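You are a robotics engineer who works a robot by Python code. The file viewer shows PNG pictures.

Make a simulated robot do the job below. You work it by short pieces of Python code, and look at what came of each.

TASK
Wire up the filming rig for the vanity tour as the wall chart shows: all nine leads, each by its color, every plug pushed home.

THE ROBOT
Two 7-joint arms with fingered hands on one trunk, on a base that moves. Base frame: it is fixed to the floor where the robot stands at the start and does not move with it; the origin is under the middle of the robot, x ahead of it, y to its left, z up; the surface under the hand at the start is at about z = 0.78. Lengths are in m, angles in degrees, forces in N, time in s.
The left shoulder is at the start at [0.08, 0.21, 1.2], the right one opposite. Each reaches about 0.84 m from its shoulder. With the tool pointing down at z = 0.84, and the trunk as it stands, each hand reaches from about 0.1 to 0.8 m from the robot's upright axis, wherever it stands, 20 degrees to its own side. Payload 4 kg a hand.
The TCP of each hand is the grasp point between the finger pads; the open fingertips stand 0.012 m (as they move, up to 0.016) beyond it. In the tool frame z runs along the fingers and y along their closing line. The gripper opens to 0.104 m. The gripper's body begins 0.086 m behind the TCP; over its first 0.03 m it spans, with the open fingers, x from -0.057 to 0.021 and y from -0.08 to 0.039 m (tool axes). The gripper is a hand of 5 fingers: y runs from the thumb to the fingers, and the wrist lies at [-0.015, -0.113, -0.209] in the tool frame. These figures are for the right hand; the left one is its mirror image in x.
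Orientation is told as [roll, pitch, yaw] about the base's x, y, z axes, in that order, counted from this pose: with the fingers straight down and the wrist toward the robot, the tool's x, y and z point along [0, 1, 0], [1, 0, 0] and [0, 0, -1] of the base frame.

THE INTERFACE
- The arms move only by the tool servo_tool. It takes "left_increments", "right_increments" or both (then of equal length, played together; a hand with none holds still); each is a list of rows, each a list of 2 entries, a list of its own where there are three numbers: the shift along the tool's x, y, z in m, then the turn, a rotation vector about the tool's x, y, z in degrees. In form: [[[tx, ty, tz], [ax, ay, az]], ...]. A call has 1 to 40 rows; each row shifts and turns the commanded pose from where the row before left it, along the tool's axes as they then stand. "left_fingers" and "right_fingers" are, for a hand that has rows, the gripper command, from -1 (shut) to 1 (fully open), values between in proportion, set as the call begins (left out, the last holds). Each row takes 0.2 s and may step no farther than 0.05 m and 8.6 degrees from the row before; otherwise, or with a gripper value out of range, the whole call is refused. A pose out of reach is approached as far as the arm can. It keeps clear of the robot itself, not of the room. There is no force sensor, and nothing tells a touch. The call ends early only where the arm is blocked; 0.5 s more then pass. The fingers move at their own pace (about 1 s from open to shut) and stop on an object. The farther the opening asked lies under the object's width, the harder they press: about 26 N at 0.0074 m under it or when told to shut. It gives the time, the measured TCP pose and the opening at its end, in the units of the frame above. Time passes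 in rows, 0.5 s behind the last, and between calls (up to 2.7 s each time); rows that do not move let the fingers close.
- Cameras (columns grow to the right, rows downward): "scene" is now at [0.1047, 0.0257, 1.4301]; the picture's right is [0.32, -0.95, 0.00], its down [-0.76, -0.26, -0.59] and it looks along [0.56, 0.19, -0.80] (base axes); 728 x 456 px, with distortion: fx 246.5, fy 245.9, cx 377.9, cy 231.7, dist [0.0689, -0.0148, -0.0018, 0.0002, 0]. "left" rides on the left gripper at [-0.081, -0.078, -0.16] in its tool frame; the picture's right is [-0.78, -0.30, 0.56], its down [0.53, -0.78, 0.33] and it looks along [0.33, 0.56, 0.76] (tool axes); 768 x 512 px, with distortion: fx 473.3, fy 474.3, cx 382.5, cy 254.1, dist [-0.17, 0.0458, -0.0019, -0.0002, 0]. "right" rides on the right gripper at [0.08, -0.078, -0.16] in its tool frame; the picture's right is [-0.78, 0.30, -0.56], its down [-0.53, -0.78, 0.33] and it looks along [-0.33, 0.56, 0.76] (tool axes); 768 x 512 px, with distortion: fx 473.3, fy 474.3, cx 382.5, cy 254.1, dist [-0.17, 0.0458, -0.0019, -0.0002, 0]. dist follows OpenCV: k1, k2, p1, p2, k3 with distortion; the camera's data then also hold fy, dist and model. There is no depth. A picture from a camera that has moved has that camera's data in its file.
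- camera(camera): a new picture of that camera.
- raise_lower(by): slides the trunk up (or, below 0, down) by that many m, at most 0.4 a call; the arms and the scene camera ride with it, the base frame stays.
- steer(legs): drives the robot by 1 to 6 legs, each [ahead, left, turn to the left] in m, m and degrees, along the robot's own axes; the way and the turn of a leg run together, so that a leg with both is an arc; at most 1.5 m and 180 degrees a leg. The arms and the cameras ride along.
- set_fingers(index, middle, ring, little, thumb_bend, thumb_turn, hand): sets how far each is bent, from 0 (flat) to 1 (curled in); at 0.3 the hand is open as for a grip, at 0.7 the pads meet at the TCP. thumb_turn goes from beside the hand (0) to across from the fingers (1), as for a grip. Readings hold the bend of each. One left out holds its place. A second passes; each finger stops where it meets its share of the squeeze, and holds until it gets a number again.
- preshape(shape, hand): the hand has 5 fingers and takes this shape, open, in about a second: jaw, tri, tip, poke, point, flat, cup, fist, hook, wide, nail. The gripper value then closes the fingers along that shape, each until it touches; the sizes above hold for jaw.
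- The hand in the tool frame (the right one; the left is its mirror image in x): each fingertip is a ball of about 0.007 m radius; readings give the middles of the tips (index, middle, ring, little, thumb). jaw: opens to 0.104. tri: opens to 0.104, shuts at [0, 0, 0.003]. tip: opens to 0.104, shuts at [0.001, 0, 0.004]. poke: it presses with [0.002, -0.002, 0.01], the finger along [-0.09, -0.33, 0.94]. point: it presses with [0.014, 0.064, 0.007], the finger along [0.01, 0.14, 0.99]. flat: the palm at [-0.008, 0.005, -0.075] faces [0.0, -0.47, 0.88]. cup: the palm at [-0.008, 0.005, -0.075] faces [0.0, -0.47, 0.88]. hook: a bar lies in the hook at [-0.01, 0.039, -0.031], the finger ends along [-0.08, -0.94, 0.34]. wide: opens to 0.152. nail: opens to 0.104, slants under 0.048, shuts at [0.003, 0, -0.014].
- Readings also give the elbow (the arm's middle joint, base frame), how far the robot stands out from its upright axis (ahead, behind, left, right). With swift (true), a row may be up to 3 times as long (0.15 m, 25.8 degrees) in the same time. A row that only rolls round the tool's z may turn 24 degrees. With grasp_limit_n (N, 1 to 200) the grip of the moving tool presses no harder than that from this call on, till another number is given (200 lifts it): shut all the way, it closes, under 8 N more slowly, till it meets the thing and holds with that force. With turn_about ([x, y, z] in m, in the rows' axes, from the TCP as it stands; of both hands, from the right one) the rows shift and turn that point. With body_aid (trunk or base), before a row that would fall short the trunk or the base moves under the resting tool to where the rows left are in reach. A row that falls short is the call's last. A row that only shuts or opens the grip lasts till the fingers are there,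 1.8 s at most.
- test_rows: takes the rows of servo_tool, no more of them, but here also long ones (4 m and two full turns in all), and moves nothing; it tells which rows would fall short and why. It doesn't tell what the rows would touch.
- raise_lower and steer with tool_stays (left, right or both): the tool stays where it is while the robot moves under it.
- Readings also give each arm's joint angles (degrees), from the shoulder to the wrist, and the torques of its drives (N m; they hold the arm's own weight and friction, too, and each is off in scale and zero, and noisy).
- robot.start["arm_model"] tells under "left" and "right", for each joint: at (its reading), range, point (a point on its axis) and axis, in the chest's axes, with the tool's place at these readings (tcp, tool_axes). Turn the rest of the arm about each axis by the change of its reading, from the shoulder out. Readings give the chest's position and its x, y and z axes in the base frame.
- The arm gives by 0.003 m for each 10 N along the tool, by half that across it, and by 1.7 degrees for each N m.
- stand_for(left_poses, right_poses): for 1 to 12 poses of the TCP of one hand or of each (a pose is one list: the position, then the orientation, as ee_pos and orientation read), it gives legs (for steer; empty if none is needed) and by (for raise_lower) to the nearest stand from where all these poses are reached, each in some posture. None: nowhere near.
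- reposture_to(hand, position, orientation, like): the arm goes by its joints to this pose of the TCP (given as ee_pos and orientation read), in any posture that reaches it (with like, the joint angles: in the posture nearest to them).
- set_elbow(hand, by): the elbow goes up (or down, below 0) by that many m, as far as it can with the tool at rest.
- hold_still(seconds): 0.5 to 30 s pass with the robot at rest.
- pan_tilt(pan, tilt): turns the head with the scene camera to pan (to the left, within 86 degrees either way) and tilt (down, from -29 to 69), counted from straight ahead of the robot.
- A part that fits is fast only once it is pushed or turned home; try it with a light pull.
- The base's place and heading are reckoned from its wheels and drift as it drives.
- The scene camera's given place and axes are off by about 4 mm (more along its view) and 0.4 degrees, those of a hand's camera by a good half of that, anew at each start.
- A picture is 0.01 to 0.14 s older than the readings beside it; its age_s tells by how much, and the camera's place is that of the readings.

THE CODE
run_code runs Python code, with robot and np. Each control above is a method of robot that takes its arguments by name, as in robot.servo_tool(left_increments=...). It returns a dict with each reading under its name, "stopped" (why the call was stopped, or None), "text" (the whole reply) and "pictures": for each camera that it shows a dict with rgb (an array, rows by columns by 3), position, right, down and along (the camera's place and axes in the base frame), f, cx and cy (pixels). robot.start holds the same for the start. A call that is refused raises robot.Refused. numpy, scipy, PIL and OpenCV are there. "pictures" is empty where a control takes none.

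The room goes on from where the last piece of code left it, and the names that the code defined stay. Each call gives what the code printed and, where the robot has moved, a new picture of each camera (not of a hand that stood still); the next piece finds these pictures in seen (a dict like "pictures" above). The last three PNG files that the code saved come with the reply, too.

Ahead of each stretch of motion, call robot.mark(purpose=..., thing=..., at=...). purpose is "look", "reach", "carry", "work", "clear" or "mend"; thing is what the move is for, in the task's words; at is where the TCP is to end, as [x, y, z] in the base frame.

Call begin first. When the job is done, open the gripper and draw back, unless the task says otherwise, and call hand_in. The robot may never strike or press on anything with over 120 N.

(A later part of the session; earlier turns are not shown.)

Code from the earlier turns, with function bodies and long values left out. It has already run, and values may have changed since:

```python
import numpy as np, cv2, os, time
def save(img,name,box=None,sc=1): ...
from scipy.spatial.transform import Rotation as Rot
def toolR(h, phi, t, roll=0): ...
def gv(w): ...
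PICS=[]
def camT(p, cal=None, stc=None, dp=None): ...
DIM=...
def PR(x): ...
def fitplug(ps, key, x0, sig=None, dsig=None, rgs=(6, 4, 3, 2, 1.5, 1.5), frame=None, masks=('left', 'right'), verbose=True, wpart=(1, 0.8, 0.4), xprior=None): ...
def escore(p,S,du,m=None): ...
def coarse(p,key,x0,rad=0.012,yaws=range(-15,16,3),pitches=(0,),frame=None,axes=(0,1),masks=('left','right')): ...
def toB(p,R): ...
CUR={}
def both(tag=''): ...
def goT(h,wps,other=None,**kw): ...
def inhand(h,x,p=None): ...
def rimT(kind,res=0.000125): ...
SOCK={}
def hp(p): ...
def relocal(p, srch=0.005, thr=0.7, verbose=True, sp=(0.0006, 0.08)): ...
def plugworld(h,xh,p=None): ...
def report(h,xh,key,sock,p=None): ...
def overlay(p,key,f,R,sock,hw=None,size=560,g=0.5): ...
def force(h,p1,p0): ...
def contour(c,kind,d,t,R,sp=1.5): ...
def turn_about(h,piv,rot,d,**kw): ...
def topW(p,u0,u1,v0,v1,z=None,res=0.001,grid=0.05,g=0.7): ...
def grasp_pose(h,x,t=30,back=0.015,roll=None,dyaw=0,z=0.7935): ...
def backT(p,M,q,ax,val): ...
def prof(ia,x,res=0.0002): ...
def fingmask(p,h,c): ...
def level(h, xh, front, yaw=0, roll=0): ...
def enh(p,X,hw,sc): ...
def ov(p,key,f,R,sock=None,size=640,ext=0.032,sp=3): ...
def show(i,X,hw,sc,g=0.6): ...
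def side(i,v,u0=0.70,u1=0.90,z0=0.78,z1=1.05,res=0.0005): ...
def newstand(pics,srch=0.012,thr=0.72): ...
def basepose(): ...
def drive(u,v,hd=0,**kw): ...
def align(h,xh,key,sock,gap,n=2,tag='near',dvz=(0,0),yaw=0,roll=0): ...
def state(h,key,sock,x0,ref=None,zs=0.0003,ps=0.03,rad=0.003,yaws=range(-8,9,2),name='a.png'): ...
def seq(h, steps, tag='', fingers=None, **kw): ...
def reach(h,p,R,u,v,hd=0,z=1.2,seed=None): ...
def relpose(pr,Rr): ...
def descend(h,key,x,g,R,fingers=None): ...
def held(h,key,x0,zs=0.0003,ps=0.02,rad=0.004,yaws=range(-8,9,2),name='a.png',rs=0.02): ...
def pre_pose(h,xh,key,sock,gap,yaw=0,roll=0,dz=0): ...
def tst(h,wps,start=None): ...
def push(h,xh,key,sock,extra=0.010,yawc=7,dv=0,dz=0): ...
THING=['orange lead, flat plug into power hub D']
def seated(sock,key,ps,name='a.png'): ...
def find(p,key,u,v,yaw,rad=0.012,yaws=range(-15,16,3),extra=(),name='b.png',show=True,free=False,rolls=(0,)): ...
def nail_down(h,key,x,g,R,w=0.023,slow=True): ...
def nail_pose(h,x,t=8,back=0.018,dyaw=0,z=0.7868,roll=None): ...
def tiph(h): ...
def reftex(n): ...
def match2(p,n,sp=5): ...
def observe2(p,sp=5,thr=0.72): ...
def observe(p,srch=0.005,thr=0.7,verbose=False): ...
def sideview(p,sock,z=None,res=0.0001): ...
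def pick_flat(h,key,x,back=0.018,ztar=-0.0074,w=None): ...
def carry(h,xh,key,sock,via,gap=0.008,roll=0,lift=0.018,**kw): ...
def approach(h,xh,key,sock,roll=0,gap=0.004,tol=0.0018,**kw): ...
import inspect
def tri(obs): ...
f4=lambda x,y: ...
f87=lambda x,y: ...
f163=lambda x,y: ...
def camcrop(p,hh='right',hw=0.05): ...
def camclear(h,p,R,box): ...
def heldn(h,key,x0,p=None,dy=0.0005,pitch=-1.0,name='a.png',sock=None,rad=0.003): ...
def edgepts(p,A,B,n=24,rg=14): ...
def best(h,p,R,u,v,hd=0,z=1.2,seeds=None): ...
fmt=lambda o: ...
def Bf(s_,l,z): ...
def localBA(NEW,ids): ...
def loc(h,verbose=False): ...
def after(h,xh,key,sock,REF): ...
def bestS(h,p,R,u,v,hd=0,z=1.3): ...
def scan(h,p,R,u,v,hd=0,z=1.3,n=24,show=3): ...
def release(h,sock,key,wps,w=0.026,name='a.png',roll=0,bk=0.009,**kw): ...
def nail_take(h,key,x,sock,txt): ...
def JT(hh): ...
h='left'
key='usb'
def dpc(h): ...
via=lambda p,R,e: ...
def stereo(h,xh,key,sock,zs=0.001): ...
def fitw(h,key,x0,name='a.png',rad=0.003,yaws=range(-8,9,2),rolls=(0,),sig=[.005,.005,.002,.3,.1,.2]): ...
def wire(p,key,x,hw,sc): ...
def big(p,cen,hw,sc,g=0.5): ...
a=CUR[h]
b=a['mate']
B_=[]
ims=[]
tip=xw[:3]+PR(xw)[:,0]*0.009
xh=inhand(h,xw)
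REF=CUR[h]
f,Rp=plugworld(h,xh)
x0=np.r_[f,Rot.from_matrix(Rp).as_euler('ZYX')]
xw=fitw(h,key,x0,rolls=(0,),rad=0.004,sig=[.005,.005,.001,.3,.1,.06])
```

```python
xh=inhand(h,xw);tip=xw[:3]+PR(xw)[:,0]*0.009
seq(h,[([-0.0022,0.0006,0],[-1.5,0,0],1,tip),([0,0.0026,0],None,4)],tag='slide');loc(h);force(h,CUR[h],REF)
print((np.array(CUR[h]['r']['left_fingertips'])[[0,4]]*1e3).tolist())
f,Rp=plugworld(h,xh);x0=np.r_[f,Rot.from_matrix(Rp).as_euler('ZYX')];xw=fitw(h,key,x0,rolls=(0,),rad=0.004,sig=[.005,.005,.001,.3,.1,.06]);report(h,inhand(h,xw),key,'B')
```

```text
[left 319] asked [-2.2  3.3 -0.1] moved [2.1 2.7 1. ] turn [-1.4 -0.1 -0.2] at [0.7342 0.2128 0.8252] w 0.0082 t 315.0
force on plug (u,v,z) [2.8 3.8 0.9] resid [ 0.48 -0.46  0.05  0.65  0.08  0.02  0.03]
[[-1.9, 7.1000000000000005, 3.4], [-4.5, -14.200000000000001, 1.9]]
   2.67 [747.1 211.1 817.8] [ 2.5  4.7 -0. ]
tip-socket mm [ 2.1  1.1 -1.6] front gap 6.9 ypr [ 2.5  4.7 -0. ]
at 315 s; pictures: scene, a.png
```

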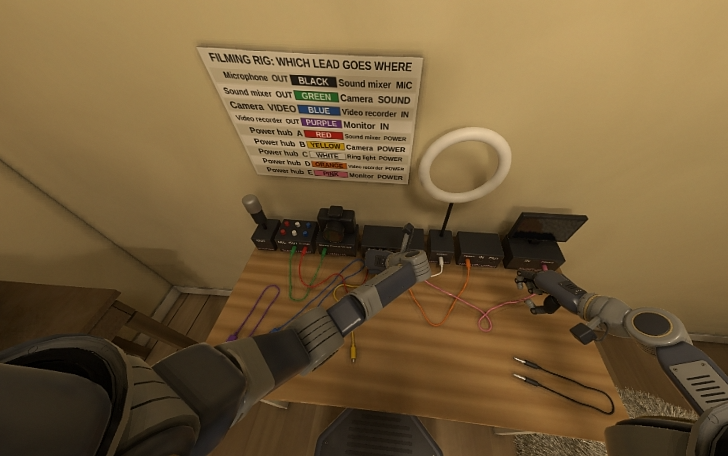

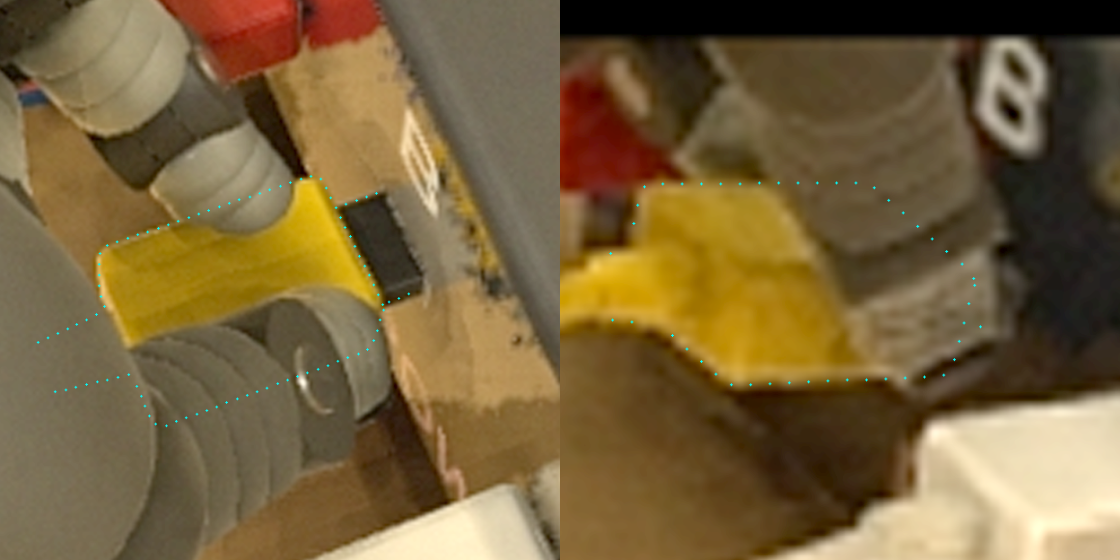

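```python
xh=inhand(h,xw)
robot.mark(purpose="work",thing=THING[0],at=toB(SOCK['B']+[-0.013,0,0.006],np.eye(3))[0].tolist())
seq(h,[([0.002,-0.0010,0],[0,-2,-0.5],2,SOCK['B']),([0.006,0,0],None,3)],tag='enter');loc(h);force(h,CUR[h],REF)
print((np.array(CUR[h]['r']['left_fingertips'])[[0,4]]*1e3).tolist())
f,Rp=plugworld(h,xh);x0=np.r_[f,Rot.from_matrix(Rp).as_euler('ZYX')];xw=fitw(h,key,x0,rolls=(0,),rad=0.004,sig=[.005,.005,.001,.3,.1,.06]);report(h,inhand(h,xw),key,'B')
```

```text
[left 321] asked [ 7.8 -0.8 -0.7] moved [ 3.8 -0.4 -1.1] turn [ 0.1 -1.8 -0.2] at [0.738  0.2123 0.8241] w 0.008 t 316.4
force on plug (u,v,z) [11.8  1.8 -1.4] resid [-0.02 -0.02  0.25  0.08  0.06 -0.    0.12]
[[-1.9, 7.1000000000000005, 3.4], [-0.9, -14.7, 3.0]]
   2.65 [749.3 209.7 818.7] [-2.2  1.2  2.2]
tip-socket mm [ 4.3 -0.9 -0.1] front gap 4.7 ypr [-2.2  1.2  2.2]
at 316 s; pictures: scene, left, a.png
```

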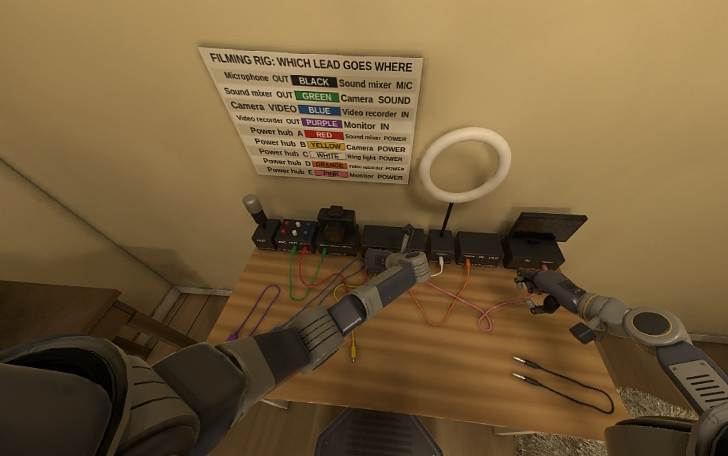

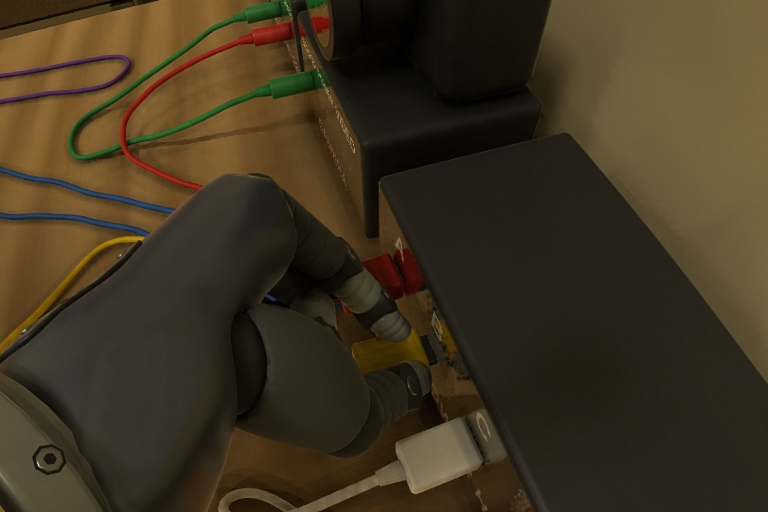

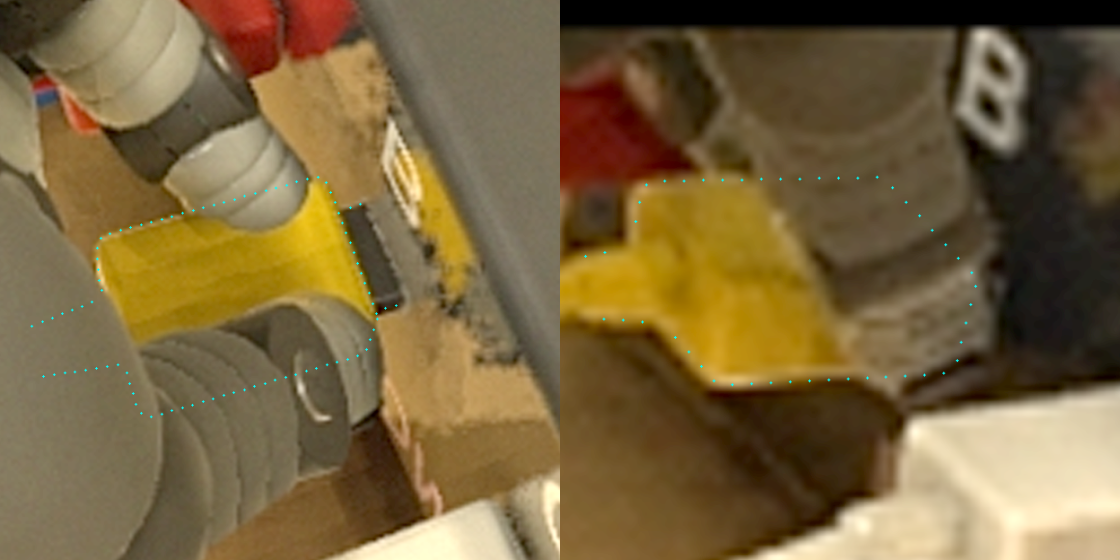

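```python
xh=inhand(h,xw)
seq(h,[([0.005,0,0],[-1,0,1.5],3,SOCK['B'])],tag='push');loc(h);force(h,CUR[h],REF)
print((np.array(CUR[h]['r']['left_fingertips'])[[0,4]]*1e3).tolist())
f,Rp=plugworld(h,xh);x0=np.r_[f,Rot.from_matrix(Rp).as_euler('ZYX')];x0[0]=min(x0[0],0.7525);xw=fitw(h,key,x0,rolls=(0,),rad=0.003,sig=[.005,.005,.001,.3,.1,.06]);report(h,inhand(h,xw),key,'B')
```

```text
[left 323] asked [ 5.  -0.3 -0. ] moved [ 4.2  0.3 -1. ] turn [-1.2  0.2  1.6] at [0.7422 0.2127 0.823 ] w 0.008 t 317.2
force on plug (u,v,z) [13.   1.3 -1.1] resid [-0.1   0.09  0.33 -0.01  0.05 -0.    0.1 ]
[[-1.9, 7.1000000000000005, 3.4], [-0.9, -14.7, 3.0]]
   2.23 [753.7 210.1 818.6] [-0.3  0.2  2.5]
tip-socket mm [ 8.7 -0.3 -0.1] front gap 0.3 ypr [-0.3  0.2  2.5]
at 317 s; pictures: scene, left, a.png
```

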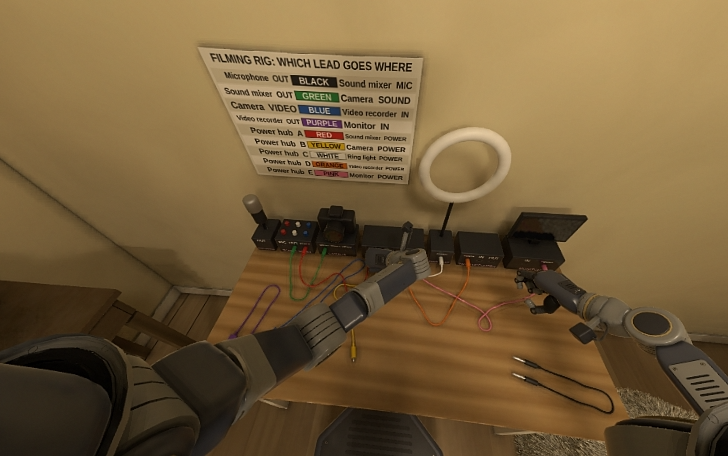

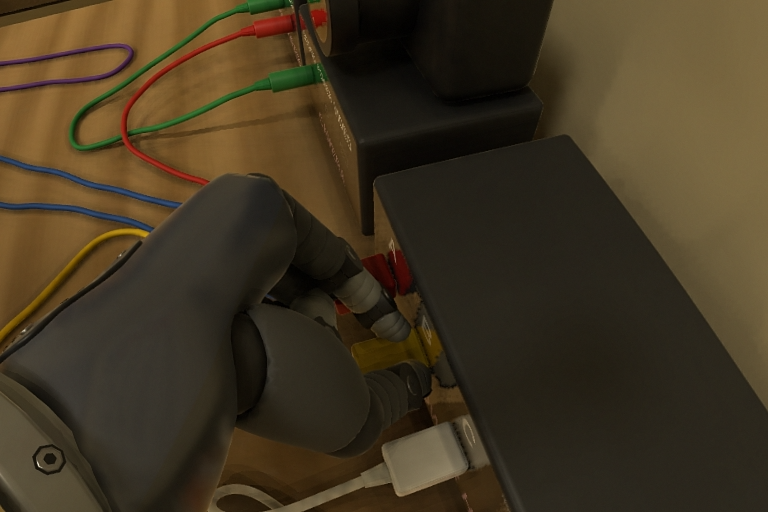

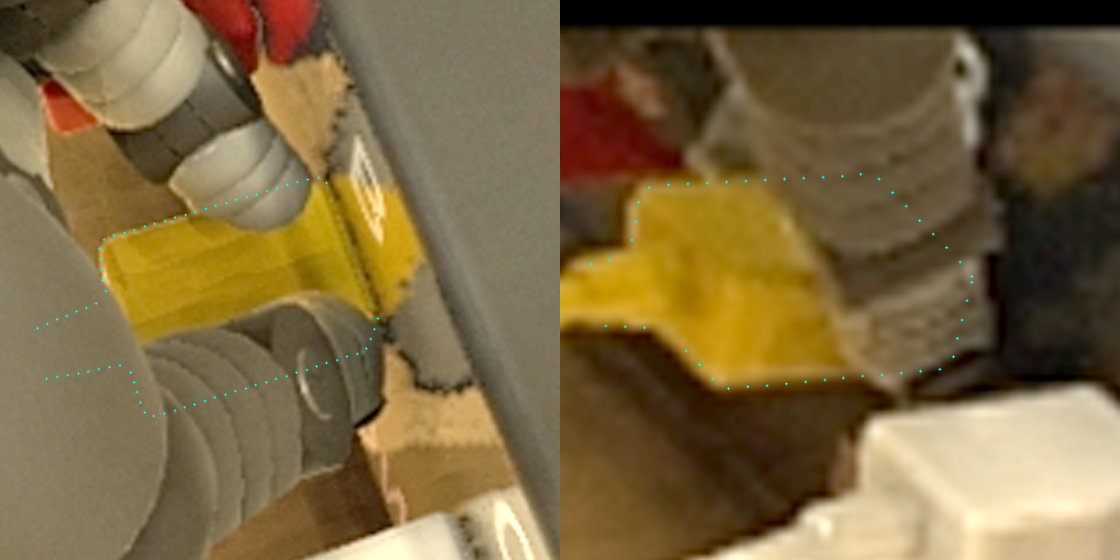

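```python
seq(h,[([-0.0115,-0.0015,0.0005],[0,0,-2],3,SOCK['B'])],tag='pull');loc(h);force(h,CUR[h],REF)
p,R=hp(CUR[h]);Rp=toolR(h,2,30,0)
def behind(h,sock,Rp,gap=0.004,L=0.0276):   # TCP pose with the tips astride the relief, gap before the rear face
    return SOCK[sock]+[-0.001-L-0.007-gap,0,0.0025]-Rp@[-0.001*(1 if h=='left' else -1),-0.0005,0.0036]
gA=behind(h,'A',Rp)
W=[(p+[0,-0.001,0.0008],R,0.0004),(p+[-0.008,-0.001,0.026],R,0.012),(gA+[0,0,0.024],Rp,0.02),(gA,Rp,0.01)]
robot.mark(purpose="clear",thing='yellow lead, flat plug',at=toB(W[1][0],R)[0].tolist())
r=goT(h,W[:3],fingers=gv(0.021),tag='off');loc(h,True);seated('B',key,[CUR[h],CUR['right']])
```

```text
[left 325] asked [-11.4  -1.1   0.5] moved [-3.4 -1.4  0.2] turn [ 0.2 -0.1 -2.2] at [0.7388 0.2112 0.8232] w 0.0079 t 318.1
force on plug (u,v,z) [-5.5  0.2  3.7] resid [ 0.35 -0.25 -0.11  0.37  0.08  0.01  0.06]
[left 327] rows 11 err mm [-4.1 -0.1  1.9] deg 0.39 at [0.7076 0.2506 0.8496] w 0.0206 q [-21, 32, -25, 54, -33, -92, 145] elb [0.37 0.33 1.03] t 321.4
pic 327 left labels 6 shift mm [0.1 0.5 0.1] rot [ 0.04 -0.01 -0.01] res {'camP': 0.1, 'camV': 1.9, 'camN': 2.2, 'mixX': 0.8, 'mixP': 0.4, 'camS': 1.8}
usb pos [753.  209.3 819. ] ypr [3.5 2.7 5.5] sd [0.08 0.16 0.22] [0.4 0.8 1.2] med|e| [0.25, 0.38] n [148, 60]
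SEATED B 753.0 labels [3, 8]
at 321 s; pictures: scene, left, a.png
```

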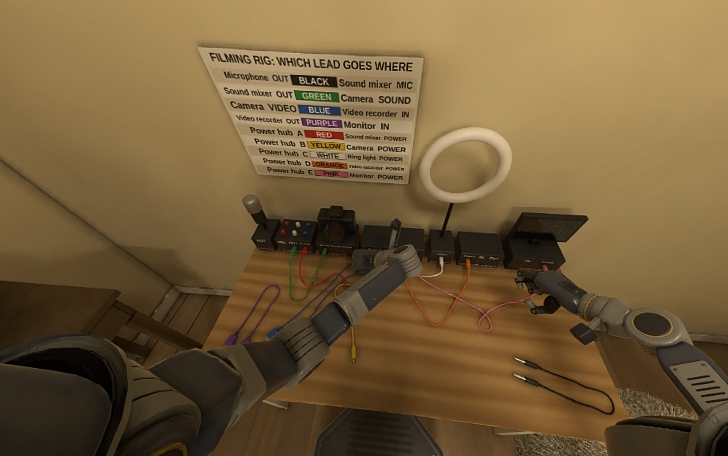

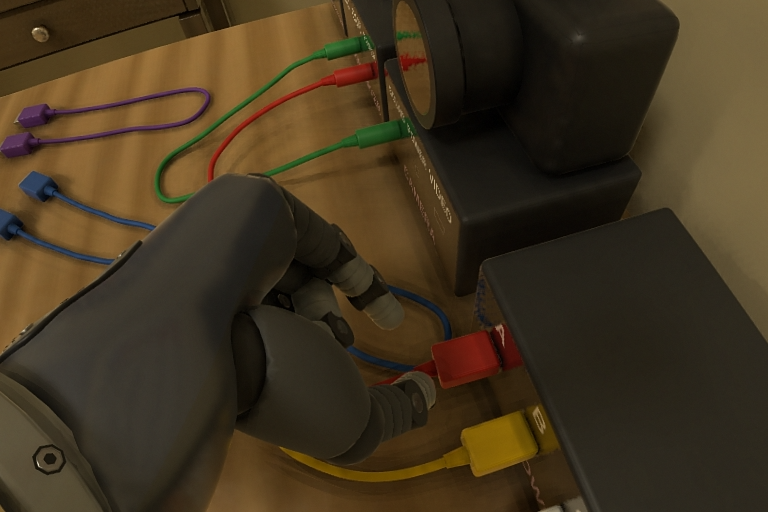

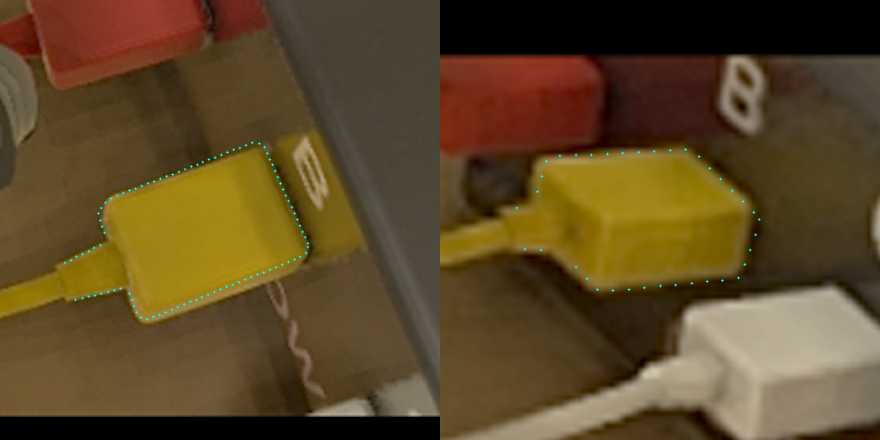

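```python
robot.mark(purpose="work",thing='red lead, press the flat plug home in Power hub A',at=toB(gA+[0.005,0,0],Rp)[0].tolist())
p,R=hp(CUR[h])
seq(h,[(gA-p,None,3)],fingers=gv(0.009),tag='behind');loc(h);REF=CUR[h]
tp,Rt=hp(CUR[h]);print((tp+np.array(CUR[h]['r']['left_fingertips'])[[0,4]]@Rt.T).round(4))
save(np.hstack([ov(CUR[h],key,SOCK['A']+[-0.001,0,0],np.eye(3),'A',size=560,ext=0.045),ov(CUR['right'],key,SOCK['A']+[-0.001,0,0],np.eye(3),'A',size=560,ext=0.045)]),'a.png')
```

```text
[left 329] asked [  4.   -0.6 -26. ] moved [  4.1  -1.1 -25.8] turn [-0.  -0.1 -0.1] at [0.7117 0.2496 0.8238] w 0.0103 t 322.4
[[0.7138 0.254  0.825 ]
 [0.7129 0.2447 0.8244]]
at 322 s; pictures: scene, left, a.png
```

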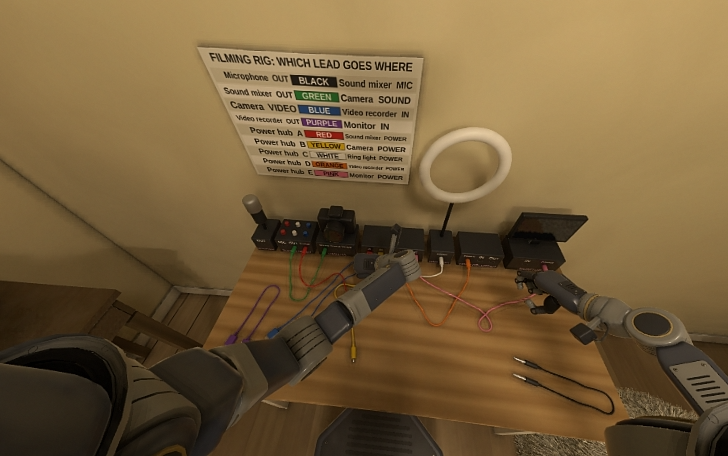

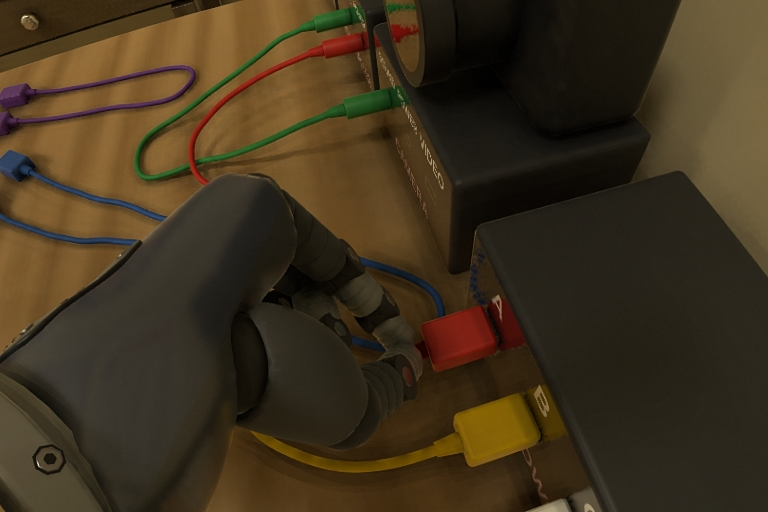

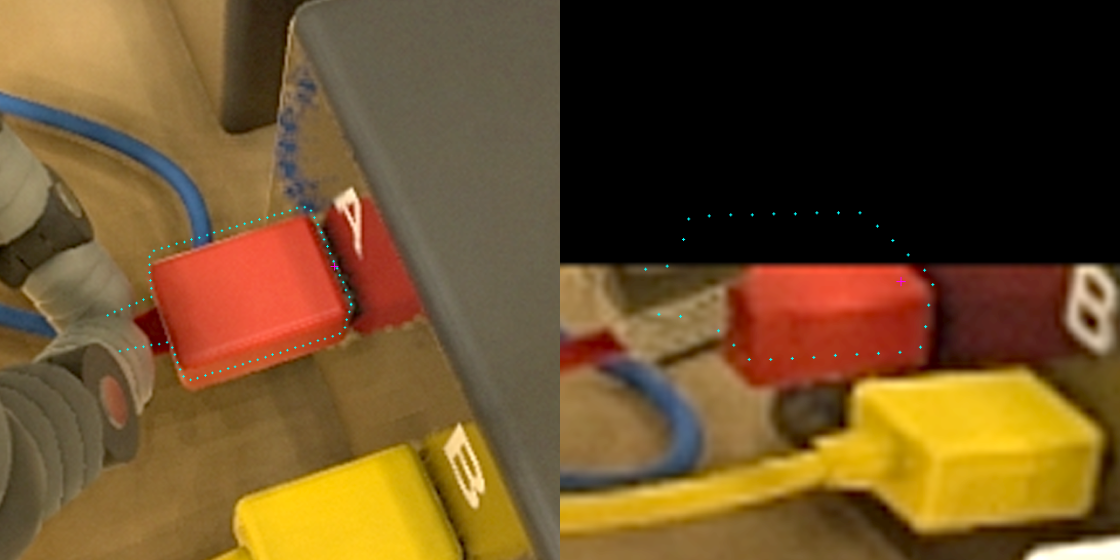

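```python
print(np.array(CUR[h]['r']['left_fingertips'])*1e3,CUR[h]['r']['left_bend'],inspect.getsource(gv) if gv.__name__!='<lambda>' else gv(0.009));force(h,CUR[h],PICS[327])
a,b=both('now');print(np.array(a['r']['left_fingertips'])[[0,4]]*1e3,a['r']['left_width']);loc(h)
xw=fitw(h,key,np.r_[SOCK['A']+[-0.001,0,0],0,-0.05,0],sig=[.005,.001,.0005,.3,.1,.06])
```

```text
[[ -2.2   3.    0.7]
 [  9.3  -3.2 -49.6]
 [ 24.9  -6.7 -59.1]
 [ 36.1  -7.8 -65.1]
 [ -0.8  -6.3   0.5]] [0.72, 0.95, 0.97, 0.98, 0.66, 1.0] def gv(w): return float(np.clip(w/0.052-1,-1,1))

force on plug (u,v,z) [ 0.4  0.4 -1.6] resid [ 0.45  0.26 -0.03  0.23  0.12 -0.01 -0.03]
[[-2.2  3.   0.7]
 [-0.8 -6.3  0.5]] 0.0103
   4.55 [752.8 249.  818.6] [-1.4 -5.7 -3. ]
at 322 s; pictures: a.png
```

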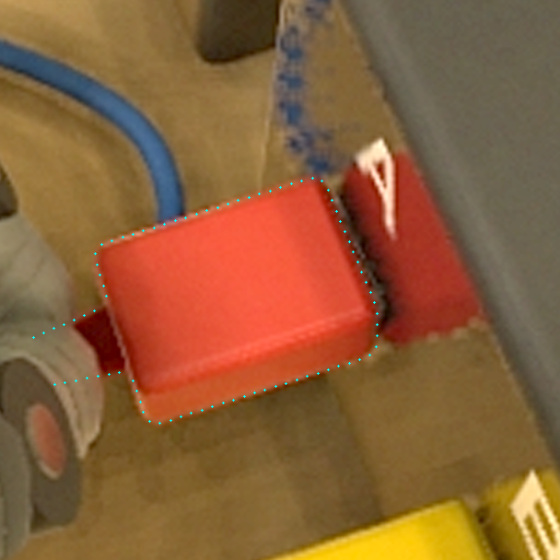

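```python
a,b=both('chk');loc('left');relocal(b,verbose=False)
p,R=hp(CUR['left']);print(p.round(4),CUR['left']['r']['left_fingertips'])
t=np.array(CUR['left']['r']['left_fingertips'])[[0,4]]@R.T+p;print(t.round(4))
im1,_=big(a,SOCK['A']+[-0.025,0,0],110,3);im2,_=big(b,SOCK['A']+[-0.025,0,0],55,6)
save(np.hstack([im1[:660,:660],im2[:660,:660]]),'a.png')
save(a['rgb'],'b.png');save(b['rgb'],'c.png')
print(behind('left','A',toolR('left',2,30,0)))
```

```text
[0.7117 0.2509 0.8245] [[-0.0022, 0.003, 0.0007], [0.0093, -0.0032, -0.0496], [0.0249, -0.0067, -0.0591], [0.0361, -0.0078, -0.0651], [-0.0008, -0.0063, 0.0005]]
[[0.7138 0.254  0.825 ]
 [0.7129 0.2446 0.8244]]
[0.7117 0.2507 0.8237]
at 322 s; pictures: a.png, b.png, c.png
```

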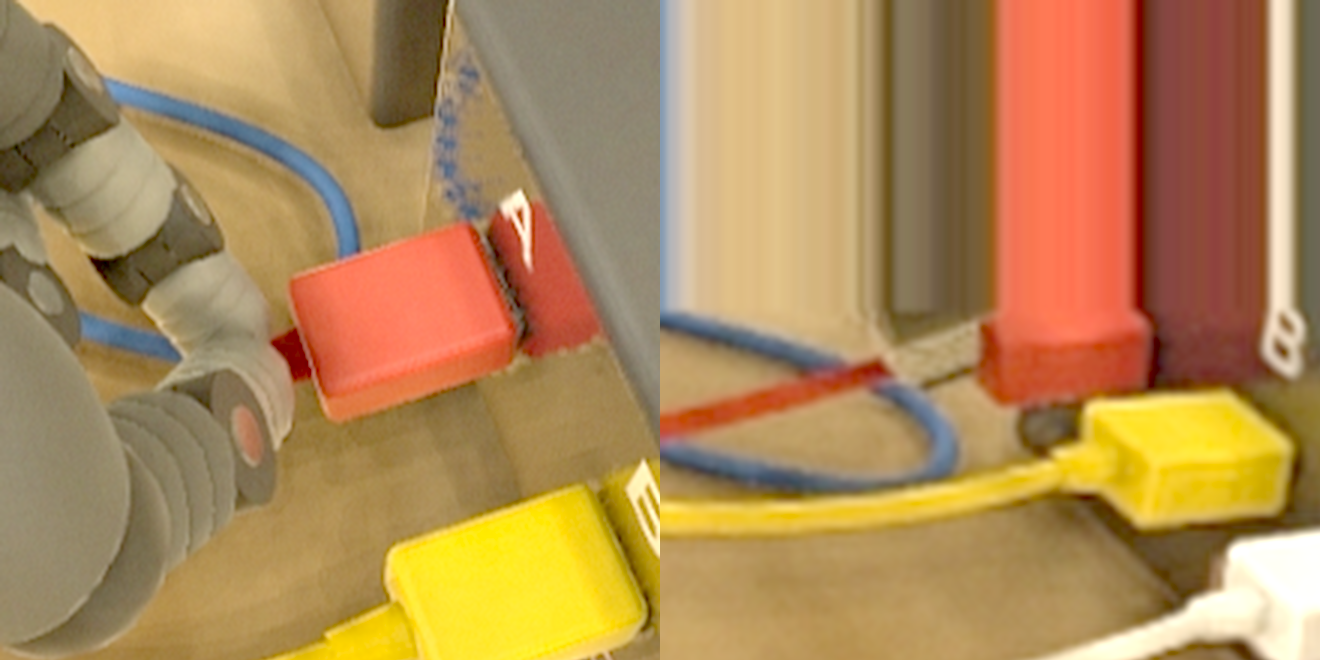

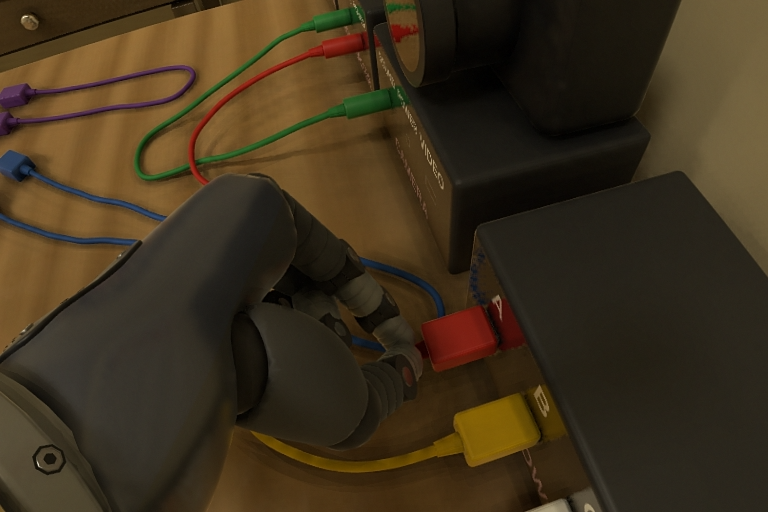

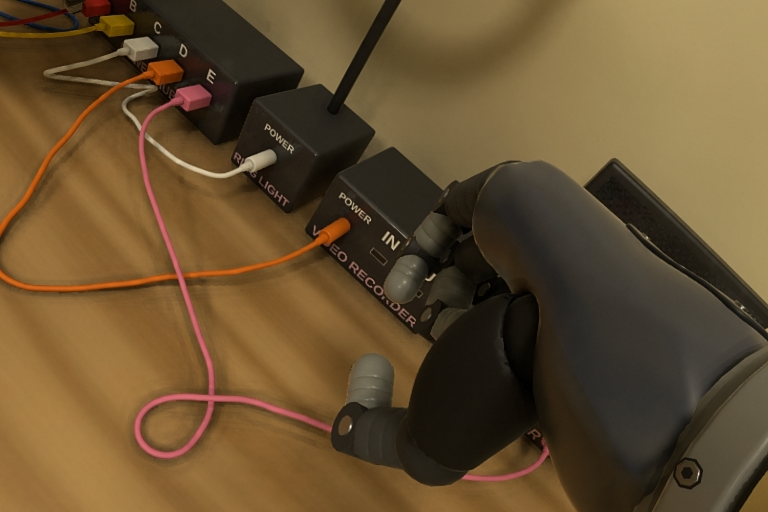

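```python
last=None
for p in PICS[-60:]:
    r=p['r']
    if p['cam']=='left':
        t=np.array(r['left_fingertips'])[[0,4]]*1e3
        s=(r['left_shape'],round(r['left_width'],4),t.round(1).tolist())
        if s!=last: print(p['id'],p['tag'],s,hp(p)[0].round(4))
        last=s
print(CUR['left']['r']['text'][:1500])
```

```text
276 stand ('nail', 0.0281, [[-1.6, 22.4, -13.2], [-2.8, -21.8, -14.8]]) [0.6289 0.2928 0.9302]
278 hover ('tip', 0.0303, [[0.4, 21.3, 3.7], [-0.1, -23.7, 3.1]]) [0.4139 0.1597 0.8377]
280 at ('tip', 0.0307, [[0.4, 21.3, 3.7], [-1.1, -22.7, 3.5]]) [0.4161 0.1641 0.7916]
282 grip ('tip', 0.012, [[-1.1, 10.2, 4.6], [-1.2, -16.4, 2.4]]) [0.4156 0.1639 0.7911]
284 pre ('tip', 0.0136, [[-1.3, 12.2, 3.9], [-3.0, -15.6, 3.2]]) [0.7156 0.2528 0.8267]
286 near ('tip', 0.0138, [[-1.3, 12.2, 3.9], [-3.0, -15.6, 3.2]]) [0.7204 0.2534 0.8241]
288 push ('tip', 0.0115, [[-1.6, 13.1, 4.3], [5.4, -13.2, 2.6]]) [0.7374 0.2507 0.8266]
290 pull ('tip', 0.0116, [[-1.6, 13.1, 4.3], [0.8, -14.1, 2.2]]) [0.7346 0.2491 0.8253]
292 off ('tip', 0.0287, [[0.4, 21.2, 4.0], [0.8, -21.6, 2.4]]) [0.6378 0.2426 0.8847]
295 hover ('tip', 0.0279, [[0.6, 21.7, 4.3], [-0.2, -23.5, 3.9]]) [0.5152 0.2328 0.8327]
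297 wedge ('tip', 0.04, [[0.0, 26.7, 3.9], [-0.4, -28.6, 1.3]]) [0.4707 0.2313 0.7945]
299 at ('tip', 0.0272, [[0.0, 21.9, 3.5], [-1.4, -19.7, 2.9]]) [0.4634 0.2258 0.794 ]
301 at ('tip', 0.031, [[0.0, 21.9, 3.5], [-1.2, -21.9, 2.7]]) [0.4631 0.226  0.7918]
303 grip ('tip', 0.0096, [[-0.7, 11.2, 4.2], [-2.7, -16.9, 3.8]]) [0.4623 0.2266 0.7919]
305 pre ('tip', 0.0101, [[-1.4, 11.0, 4.5], [-2.7, -16.9, 3.8]]) [0.7124 0.2165 0.8254]
307 near ('tip', 0.011, [[-1.4, 11.0, 4.5], [-3.4, -17.4, 2.5]]) [0.719  0.2092 0.8262]
309 near ('tip', 0.0109, [[-1.4, 11.0, 4.5], [-3.4, -17.4, 2.5]]) [0.7193 0.2136 0.8249]
311 push ('tip', 0.0081, [[-0.9, 7.9, 3.9], [-3.2, -12.8, 2.5]]) [0.7345 0.2091 0.8234]
313 square ('tip', 0.0081, [[-0.9, 8.6, 2.8], [-3.5, -12.2, 2.0]]) [0.7325 0.2124 0.8249]
315 square ('tip', 0.0102, [[-2.9, 6.6, 3.3], [-1.7, -14.0, 3.4]]) [0.7316 0.2146 0.8244]
317 enter ('tip', 0.0093, [[-1.9, 7.1, 3.4], [-1.6, -14.0, 3.8]]) [0.7331 0.2112 0.8253]
319 slide ('tip', 0.0082, [[-1.9, 7.1, 3.4], [-4.5, -14.2, 1.9]]) [0.734  0.2136 0.8244]
321 enter ('tip', 0.008, [[-1.9, 7.1, 3.4], [-0.9, -14.7, 3.0]]) [0.7382 0.2131 0.8247]
325 pull ('tip', 0.0079, [[-1.9, 7.1, 3.4], [-4.8, -14.3, 3.3]]) [0.7393 0.2125 0.8242]
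327 off ('tip', 0.0206, [[-0.3, 17.9, 4.8], [0.2, -18.6, 2.3]]) [0.7077 0.2513 0.8497]
329 behind ('tip', 0.0103, [[-2.2, 3.0, 0.7], [-0.8, -6.3, 0.5]]) [0.7117 0.2509 0.8245]
clock: 322.4
left_ee_pos: [0.6788, 0.3291, 0.8241]
left_orientation: [-30.6, -0.1, 98.6]
left_width: 0.0103
left_shape: tip
left_bend: [0.72, 0.95, 0.97, 0.98, 0.66, 1.0]
left_fingertips: [[-0.0022, 0.003, 0.0007], [0.0093, -0.0032, -0.0496], [0.0249, -0.0067, -0.0591], [0.0361, -0.0078, -0.0651], [-0.0008, -0.0063, 0.0005]]
left_joint angles: [-21.9, 33.3, -25.0, 47.6, -32.3, -88.1, 148.3]
left_joint torques: [0.85, 10.99, 0.3, 4.72, -0.77, -0.34, -0.32]
left_elbow: [0.3302, 0.3713, 1.0365]
right_ee_pos: [0.5954, -0.1047, 0.9284]
right_orientation: [9.9, -15.9, 28.4]
right_width: 0.0245
right_shape: nail
right_bend: [0.71, 0.93, 0.95, 0.96, 0.5, 1.0]
right_fingertips: [[0.0023, 0.0188, -0.014], [-0.0091, -0.0041, -0.0484], [-0.0252, -0.0068, -0.0555], [-0.0352, -0.0079, -0.0621], [0.0017, -0.0209, -0.0153]]
right_joint angles: [-75.5, -59.7, 71.8, 94.8, 103.0, -36.8, -48.0]
right_joint torques: [-0.42, -6.67, 4.89, 4.66, 0.26, 0.55, 0.04]
right_elbow: [0.1786, -0.2745, 1.1514]
left joints allow a turn about the tool's z of: [100.0, -50.0]
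trunk travel left (down, up): [-0.673, 0.167]
robot x, y, heading: [0.1278, 0.1834, 7.0]
stands out: [0.576, 0.27, 0.292, 0.526]
chest position: [0.1311, 0.1798, 1.298]
chest axes: [[0.9929, 0.1186, -0.0017], [-0.1186, 0.9929, 0.0015], [0.0018, -0.0013, 1.0]]
head pan, tilt: [5.0, 50.1]
at 322 s; pictures: none, as the robot has not moved
```

```python
h='left';key='usb'
THING[0]='red lead, flat plug into hub A'
robot.mark(purpose="mend",thing=THING[0],at=toB(behind(h,'A',toolR('left',2,30,0)),np.eye(3))[0].tolist())
r=seq(h,[([0,0,0.0005],None,3),([0.001,0.0008,-0.0030],None,2)],fingers=gv(0.012),tag='astride')
loc(h);a=CUR[h];b=a['mate'];relocal(b,verbose=False)
p,R=hp(a);t=np.array(a['r']['left_fingertips'])[[0,4]]@R.T+p;print(t.round(4),a['r']['left_bend'],a['r']['left_joint torques'])
xw=seated('A','usb',[a],None)
im1,_=big(a,SOCK['A']+[-0.025,0,0],110,3);im2,_=big(b,SOCK['A']+[-0.025,0,0],55,6)
save(np.hstack([im1[:660,:660],im2[:660,:660]]),'a.png')
```

```text
[left 335] asked [ 1.   0.8 -2.5] moved [ 1.6  2.7 -2.6] turn [ 0.  -0.1  0.1] at [0.7133 0.2523 0.8212] w 0.0106 t 324.0
[[0.7151 0.2667 0.8184]
 [0.7149 0.2386 0.8188]] [0.64, 0.93, 0.95, 0.96, 0.65, 1.0] [-0.54, 12.46, -0.02, 4.29, -0.87, -0.34, -0.22]
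usb pos [752.6 249.1 818.2] ypr [ 1.1 -1.8 -1. ] sd [0.08 0.12 0.26] [0.4 0.9 1.3] med|e| [0.16] n [155]
SEATED A 752.6 labels [5]
at 324 s; pictures: scene, left, a.png
```

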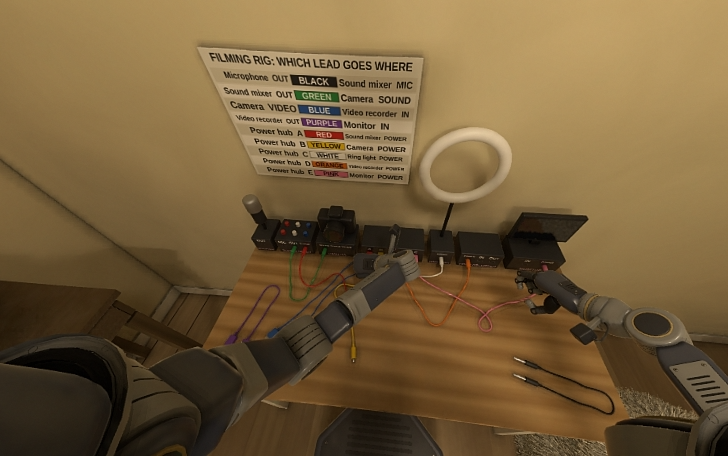

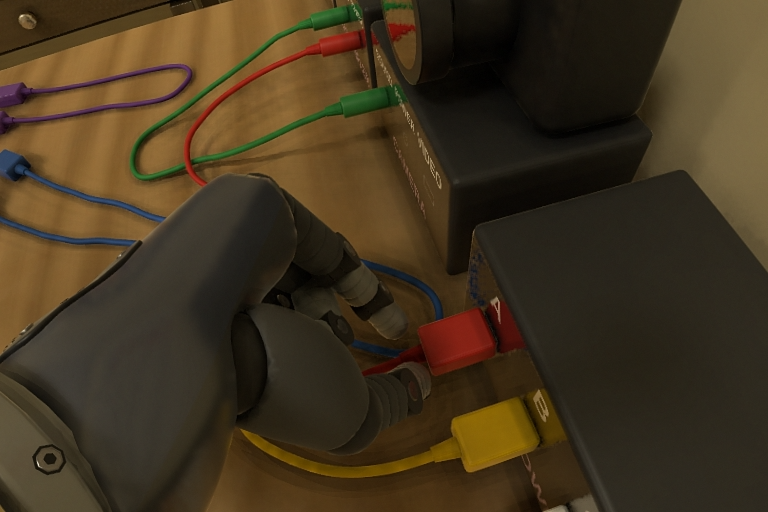

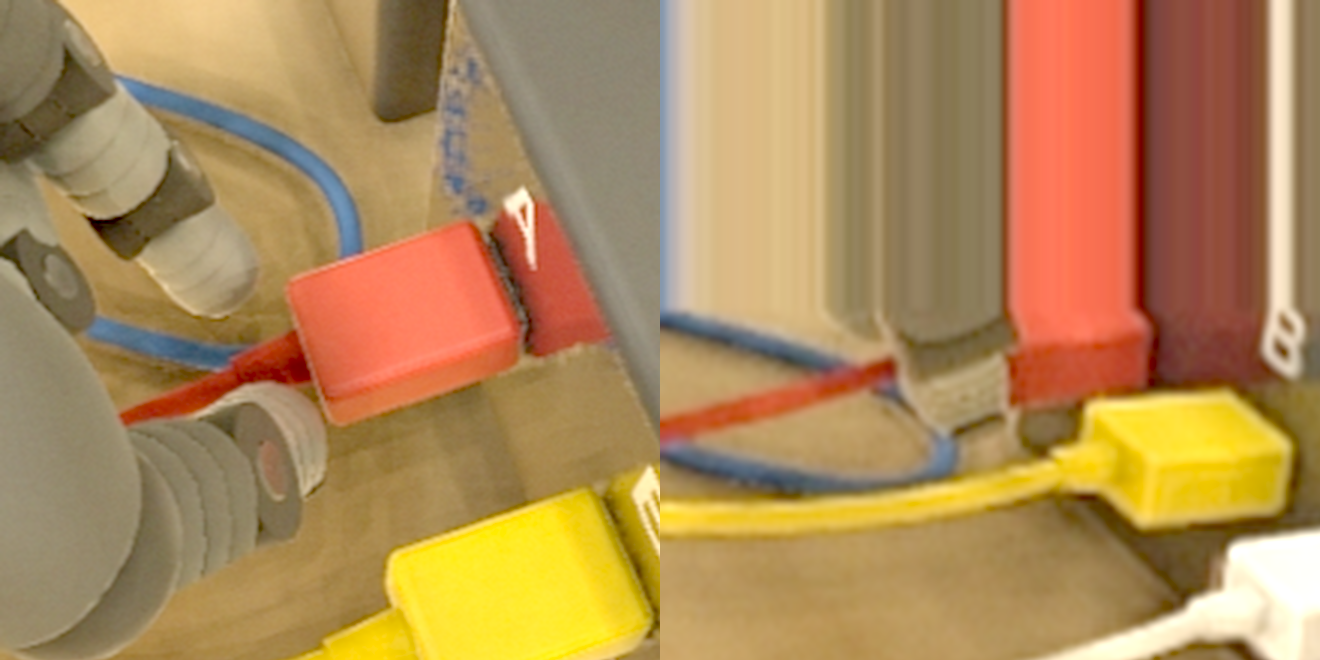

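```python
robot.mark(purpose="work",thing=THING[0],at=toB(hp(CUR[h])[0]+[0.006,-0.002,0],np.eye(3))[0].tolist())
REF=CUR[h]
r=seq(h,[([0.002,-0.0028,0.0004],None,2),([0.011,0,0.0005],None,4)],fingers=gv(0.008),tag='press')
loc(h);a=CUR[h];b=a['mate'];relocal(b,verbose=False);force(h,a,REF)
p,R=hp(a);t=np.array(a['r']['left_fingertips'])[[0,4]]@R.T+p;print(t.round(4),a['r']['left_bend'],a['r']['left_joint torques'])
xw=seated('A','usb',[a],None)
im1,_=big(a,SOCK['A']+[-0.025,0,0],110,3);im2,_=big(b,SOCK['A']+[-0.025,0,0],55,6)
save(np.hstack([im1[:660,:660],im2[:660,:660]]),'a.png')
```

```text
[left 337] asked [13.  -2.8  0.9] moved [ 4.8 -3.   0.4] turn [-0.3  0.9  0.5] at [0.7181 0.2493 0.8217] w 0.0072 t 325.7
force on plug (u,v,z) [16.4  0.6 -1.4] resid [ 0.56 -0.8  -0.03  0.83 -0.02  0.05 -0.11]
[[0.72   0.2588 0.8196]
 [0.7178 0.2414 0.8191]] [0.69, 1.0, 1.0, 1.0, 0.67, 1.0] [2.39, 18.1, 0.03, 6.92, -2.93, 2.24, 0.06]
usb pos [752.7 249.4 818.3] ypr [-0.1 -2.  -1.5] sd [0.12 0.13 0.27] [0.5 1.2 1.7] med|e| [0.17] n [113]
SEATED A 752.7 labels [4]
at 326 s; pictures: scene, left, a.png
```

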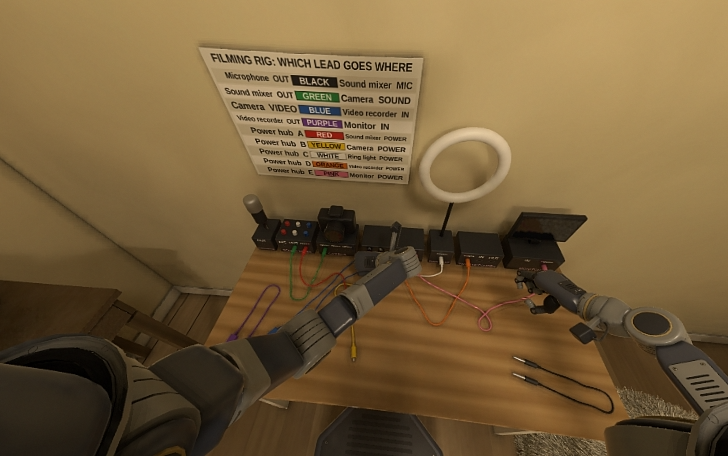

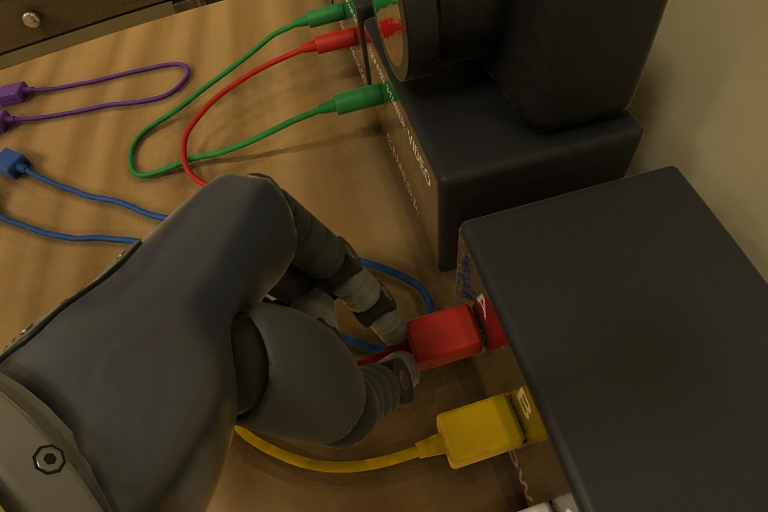

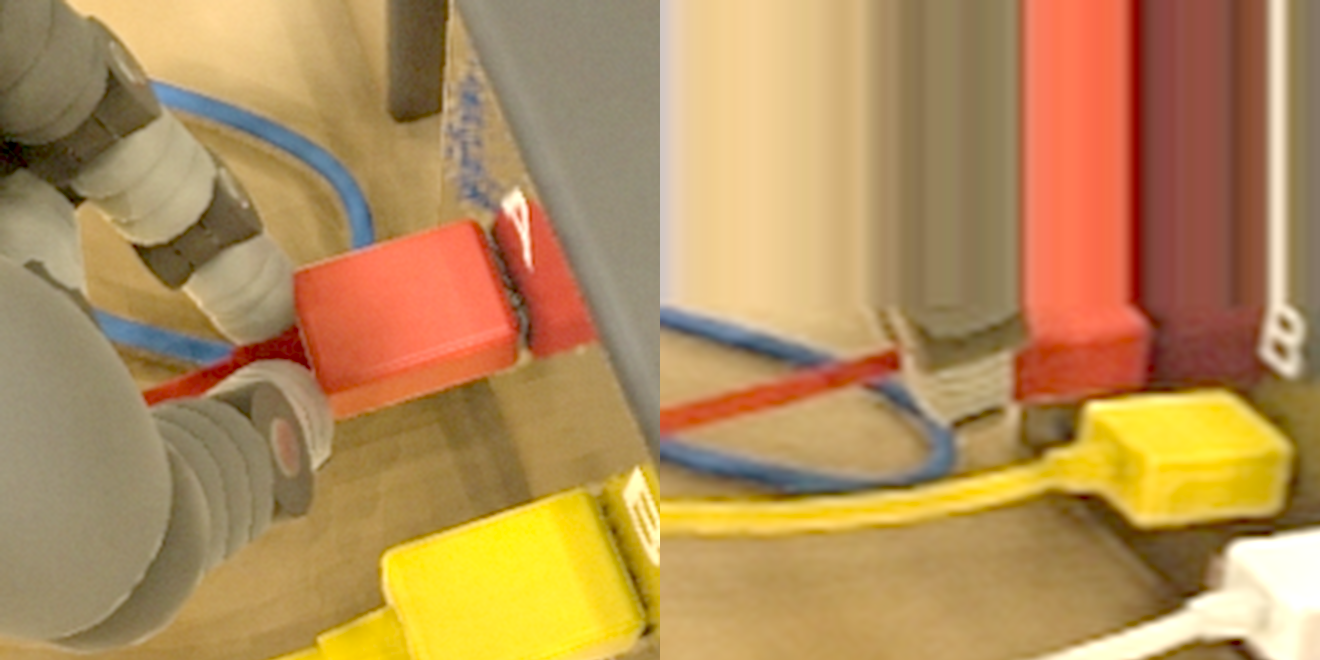

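```python
r=seq(h,[([0.006,0,0.0002],None,3)],tag='press')
loc(h);a=CUR[h];b=a['mate'];relocal(b,verbose=False);force(h,a,REF)
p,R=hp(a);t=np.array(a['r']['left_fingertips'])[[0,4]]@R.T+p;print(t.round(4),a['r']['left_bend'],a['r']['left_joint torques'],dpc(h).round(4))
xw=seated('A','usb',[a],None)
im1,_=big(a,SOCK['A']+[-0.025,0,0],110,3);im2,_=big(b,SOCK['A']+[-0.025,0,0],55,6)
save(np.hstack([im1[:660,:660],im2[:660,:660]]),'a.png')
```

```text
[left 339] asked [6.  0.  0.2] moved [ 1.   0.8 -1.4] turn [0.2 0.2 0.2] at [0.7192 0.2501 0.8203] w 0.0065 t 326.9
force on plug (u,v,z) [26.1 -0.5 -2.8] resid [ 0.28 -0.82  0.09  0.67 -0.06  0.05 -0.07]
[[0.7219 0.2603 0.818 ]
 [0.7186 0.2401 0.8177]] [0.68, 0.94, 0.96, 0.97, 0.67, 1.0] [2.78, 21.77, -0.09, 8.03, -3.92, 4.01, 0.3] [0.0001 0.0008 0.0003]
usb pos [752.8 249.4 818.3] ypr [-0.9 -1.1 -2.3] sd [0.12 0.13 0.27] [0.5 1.2 1.9] med|e| [0.17] n [110]
SEATED A 752.8 labels [2]
at 327 s; pictures: scene, a.png
```

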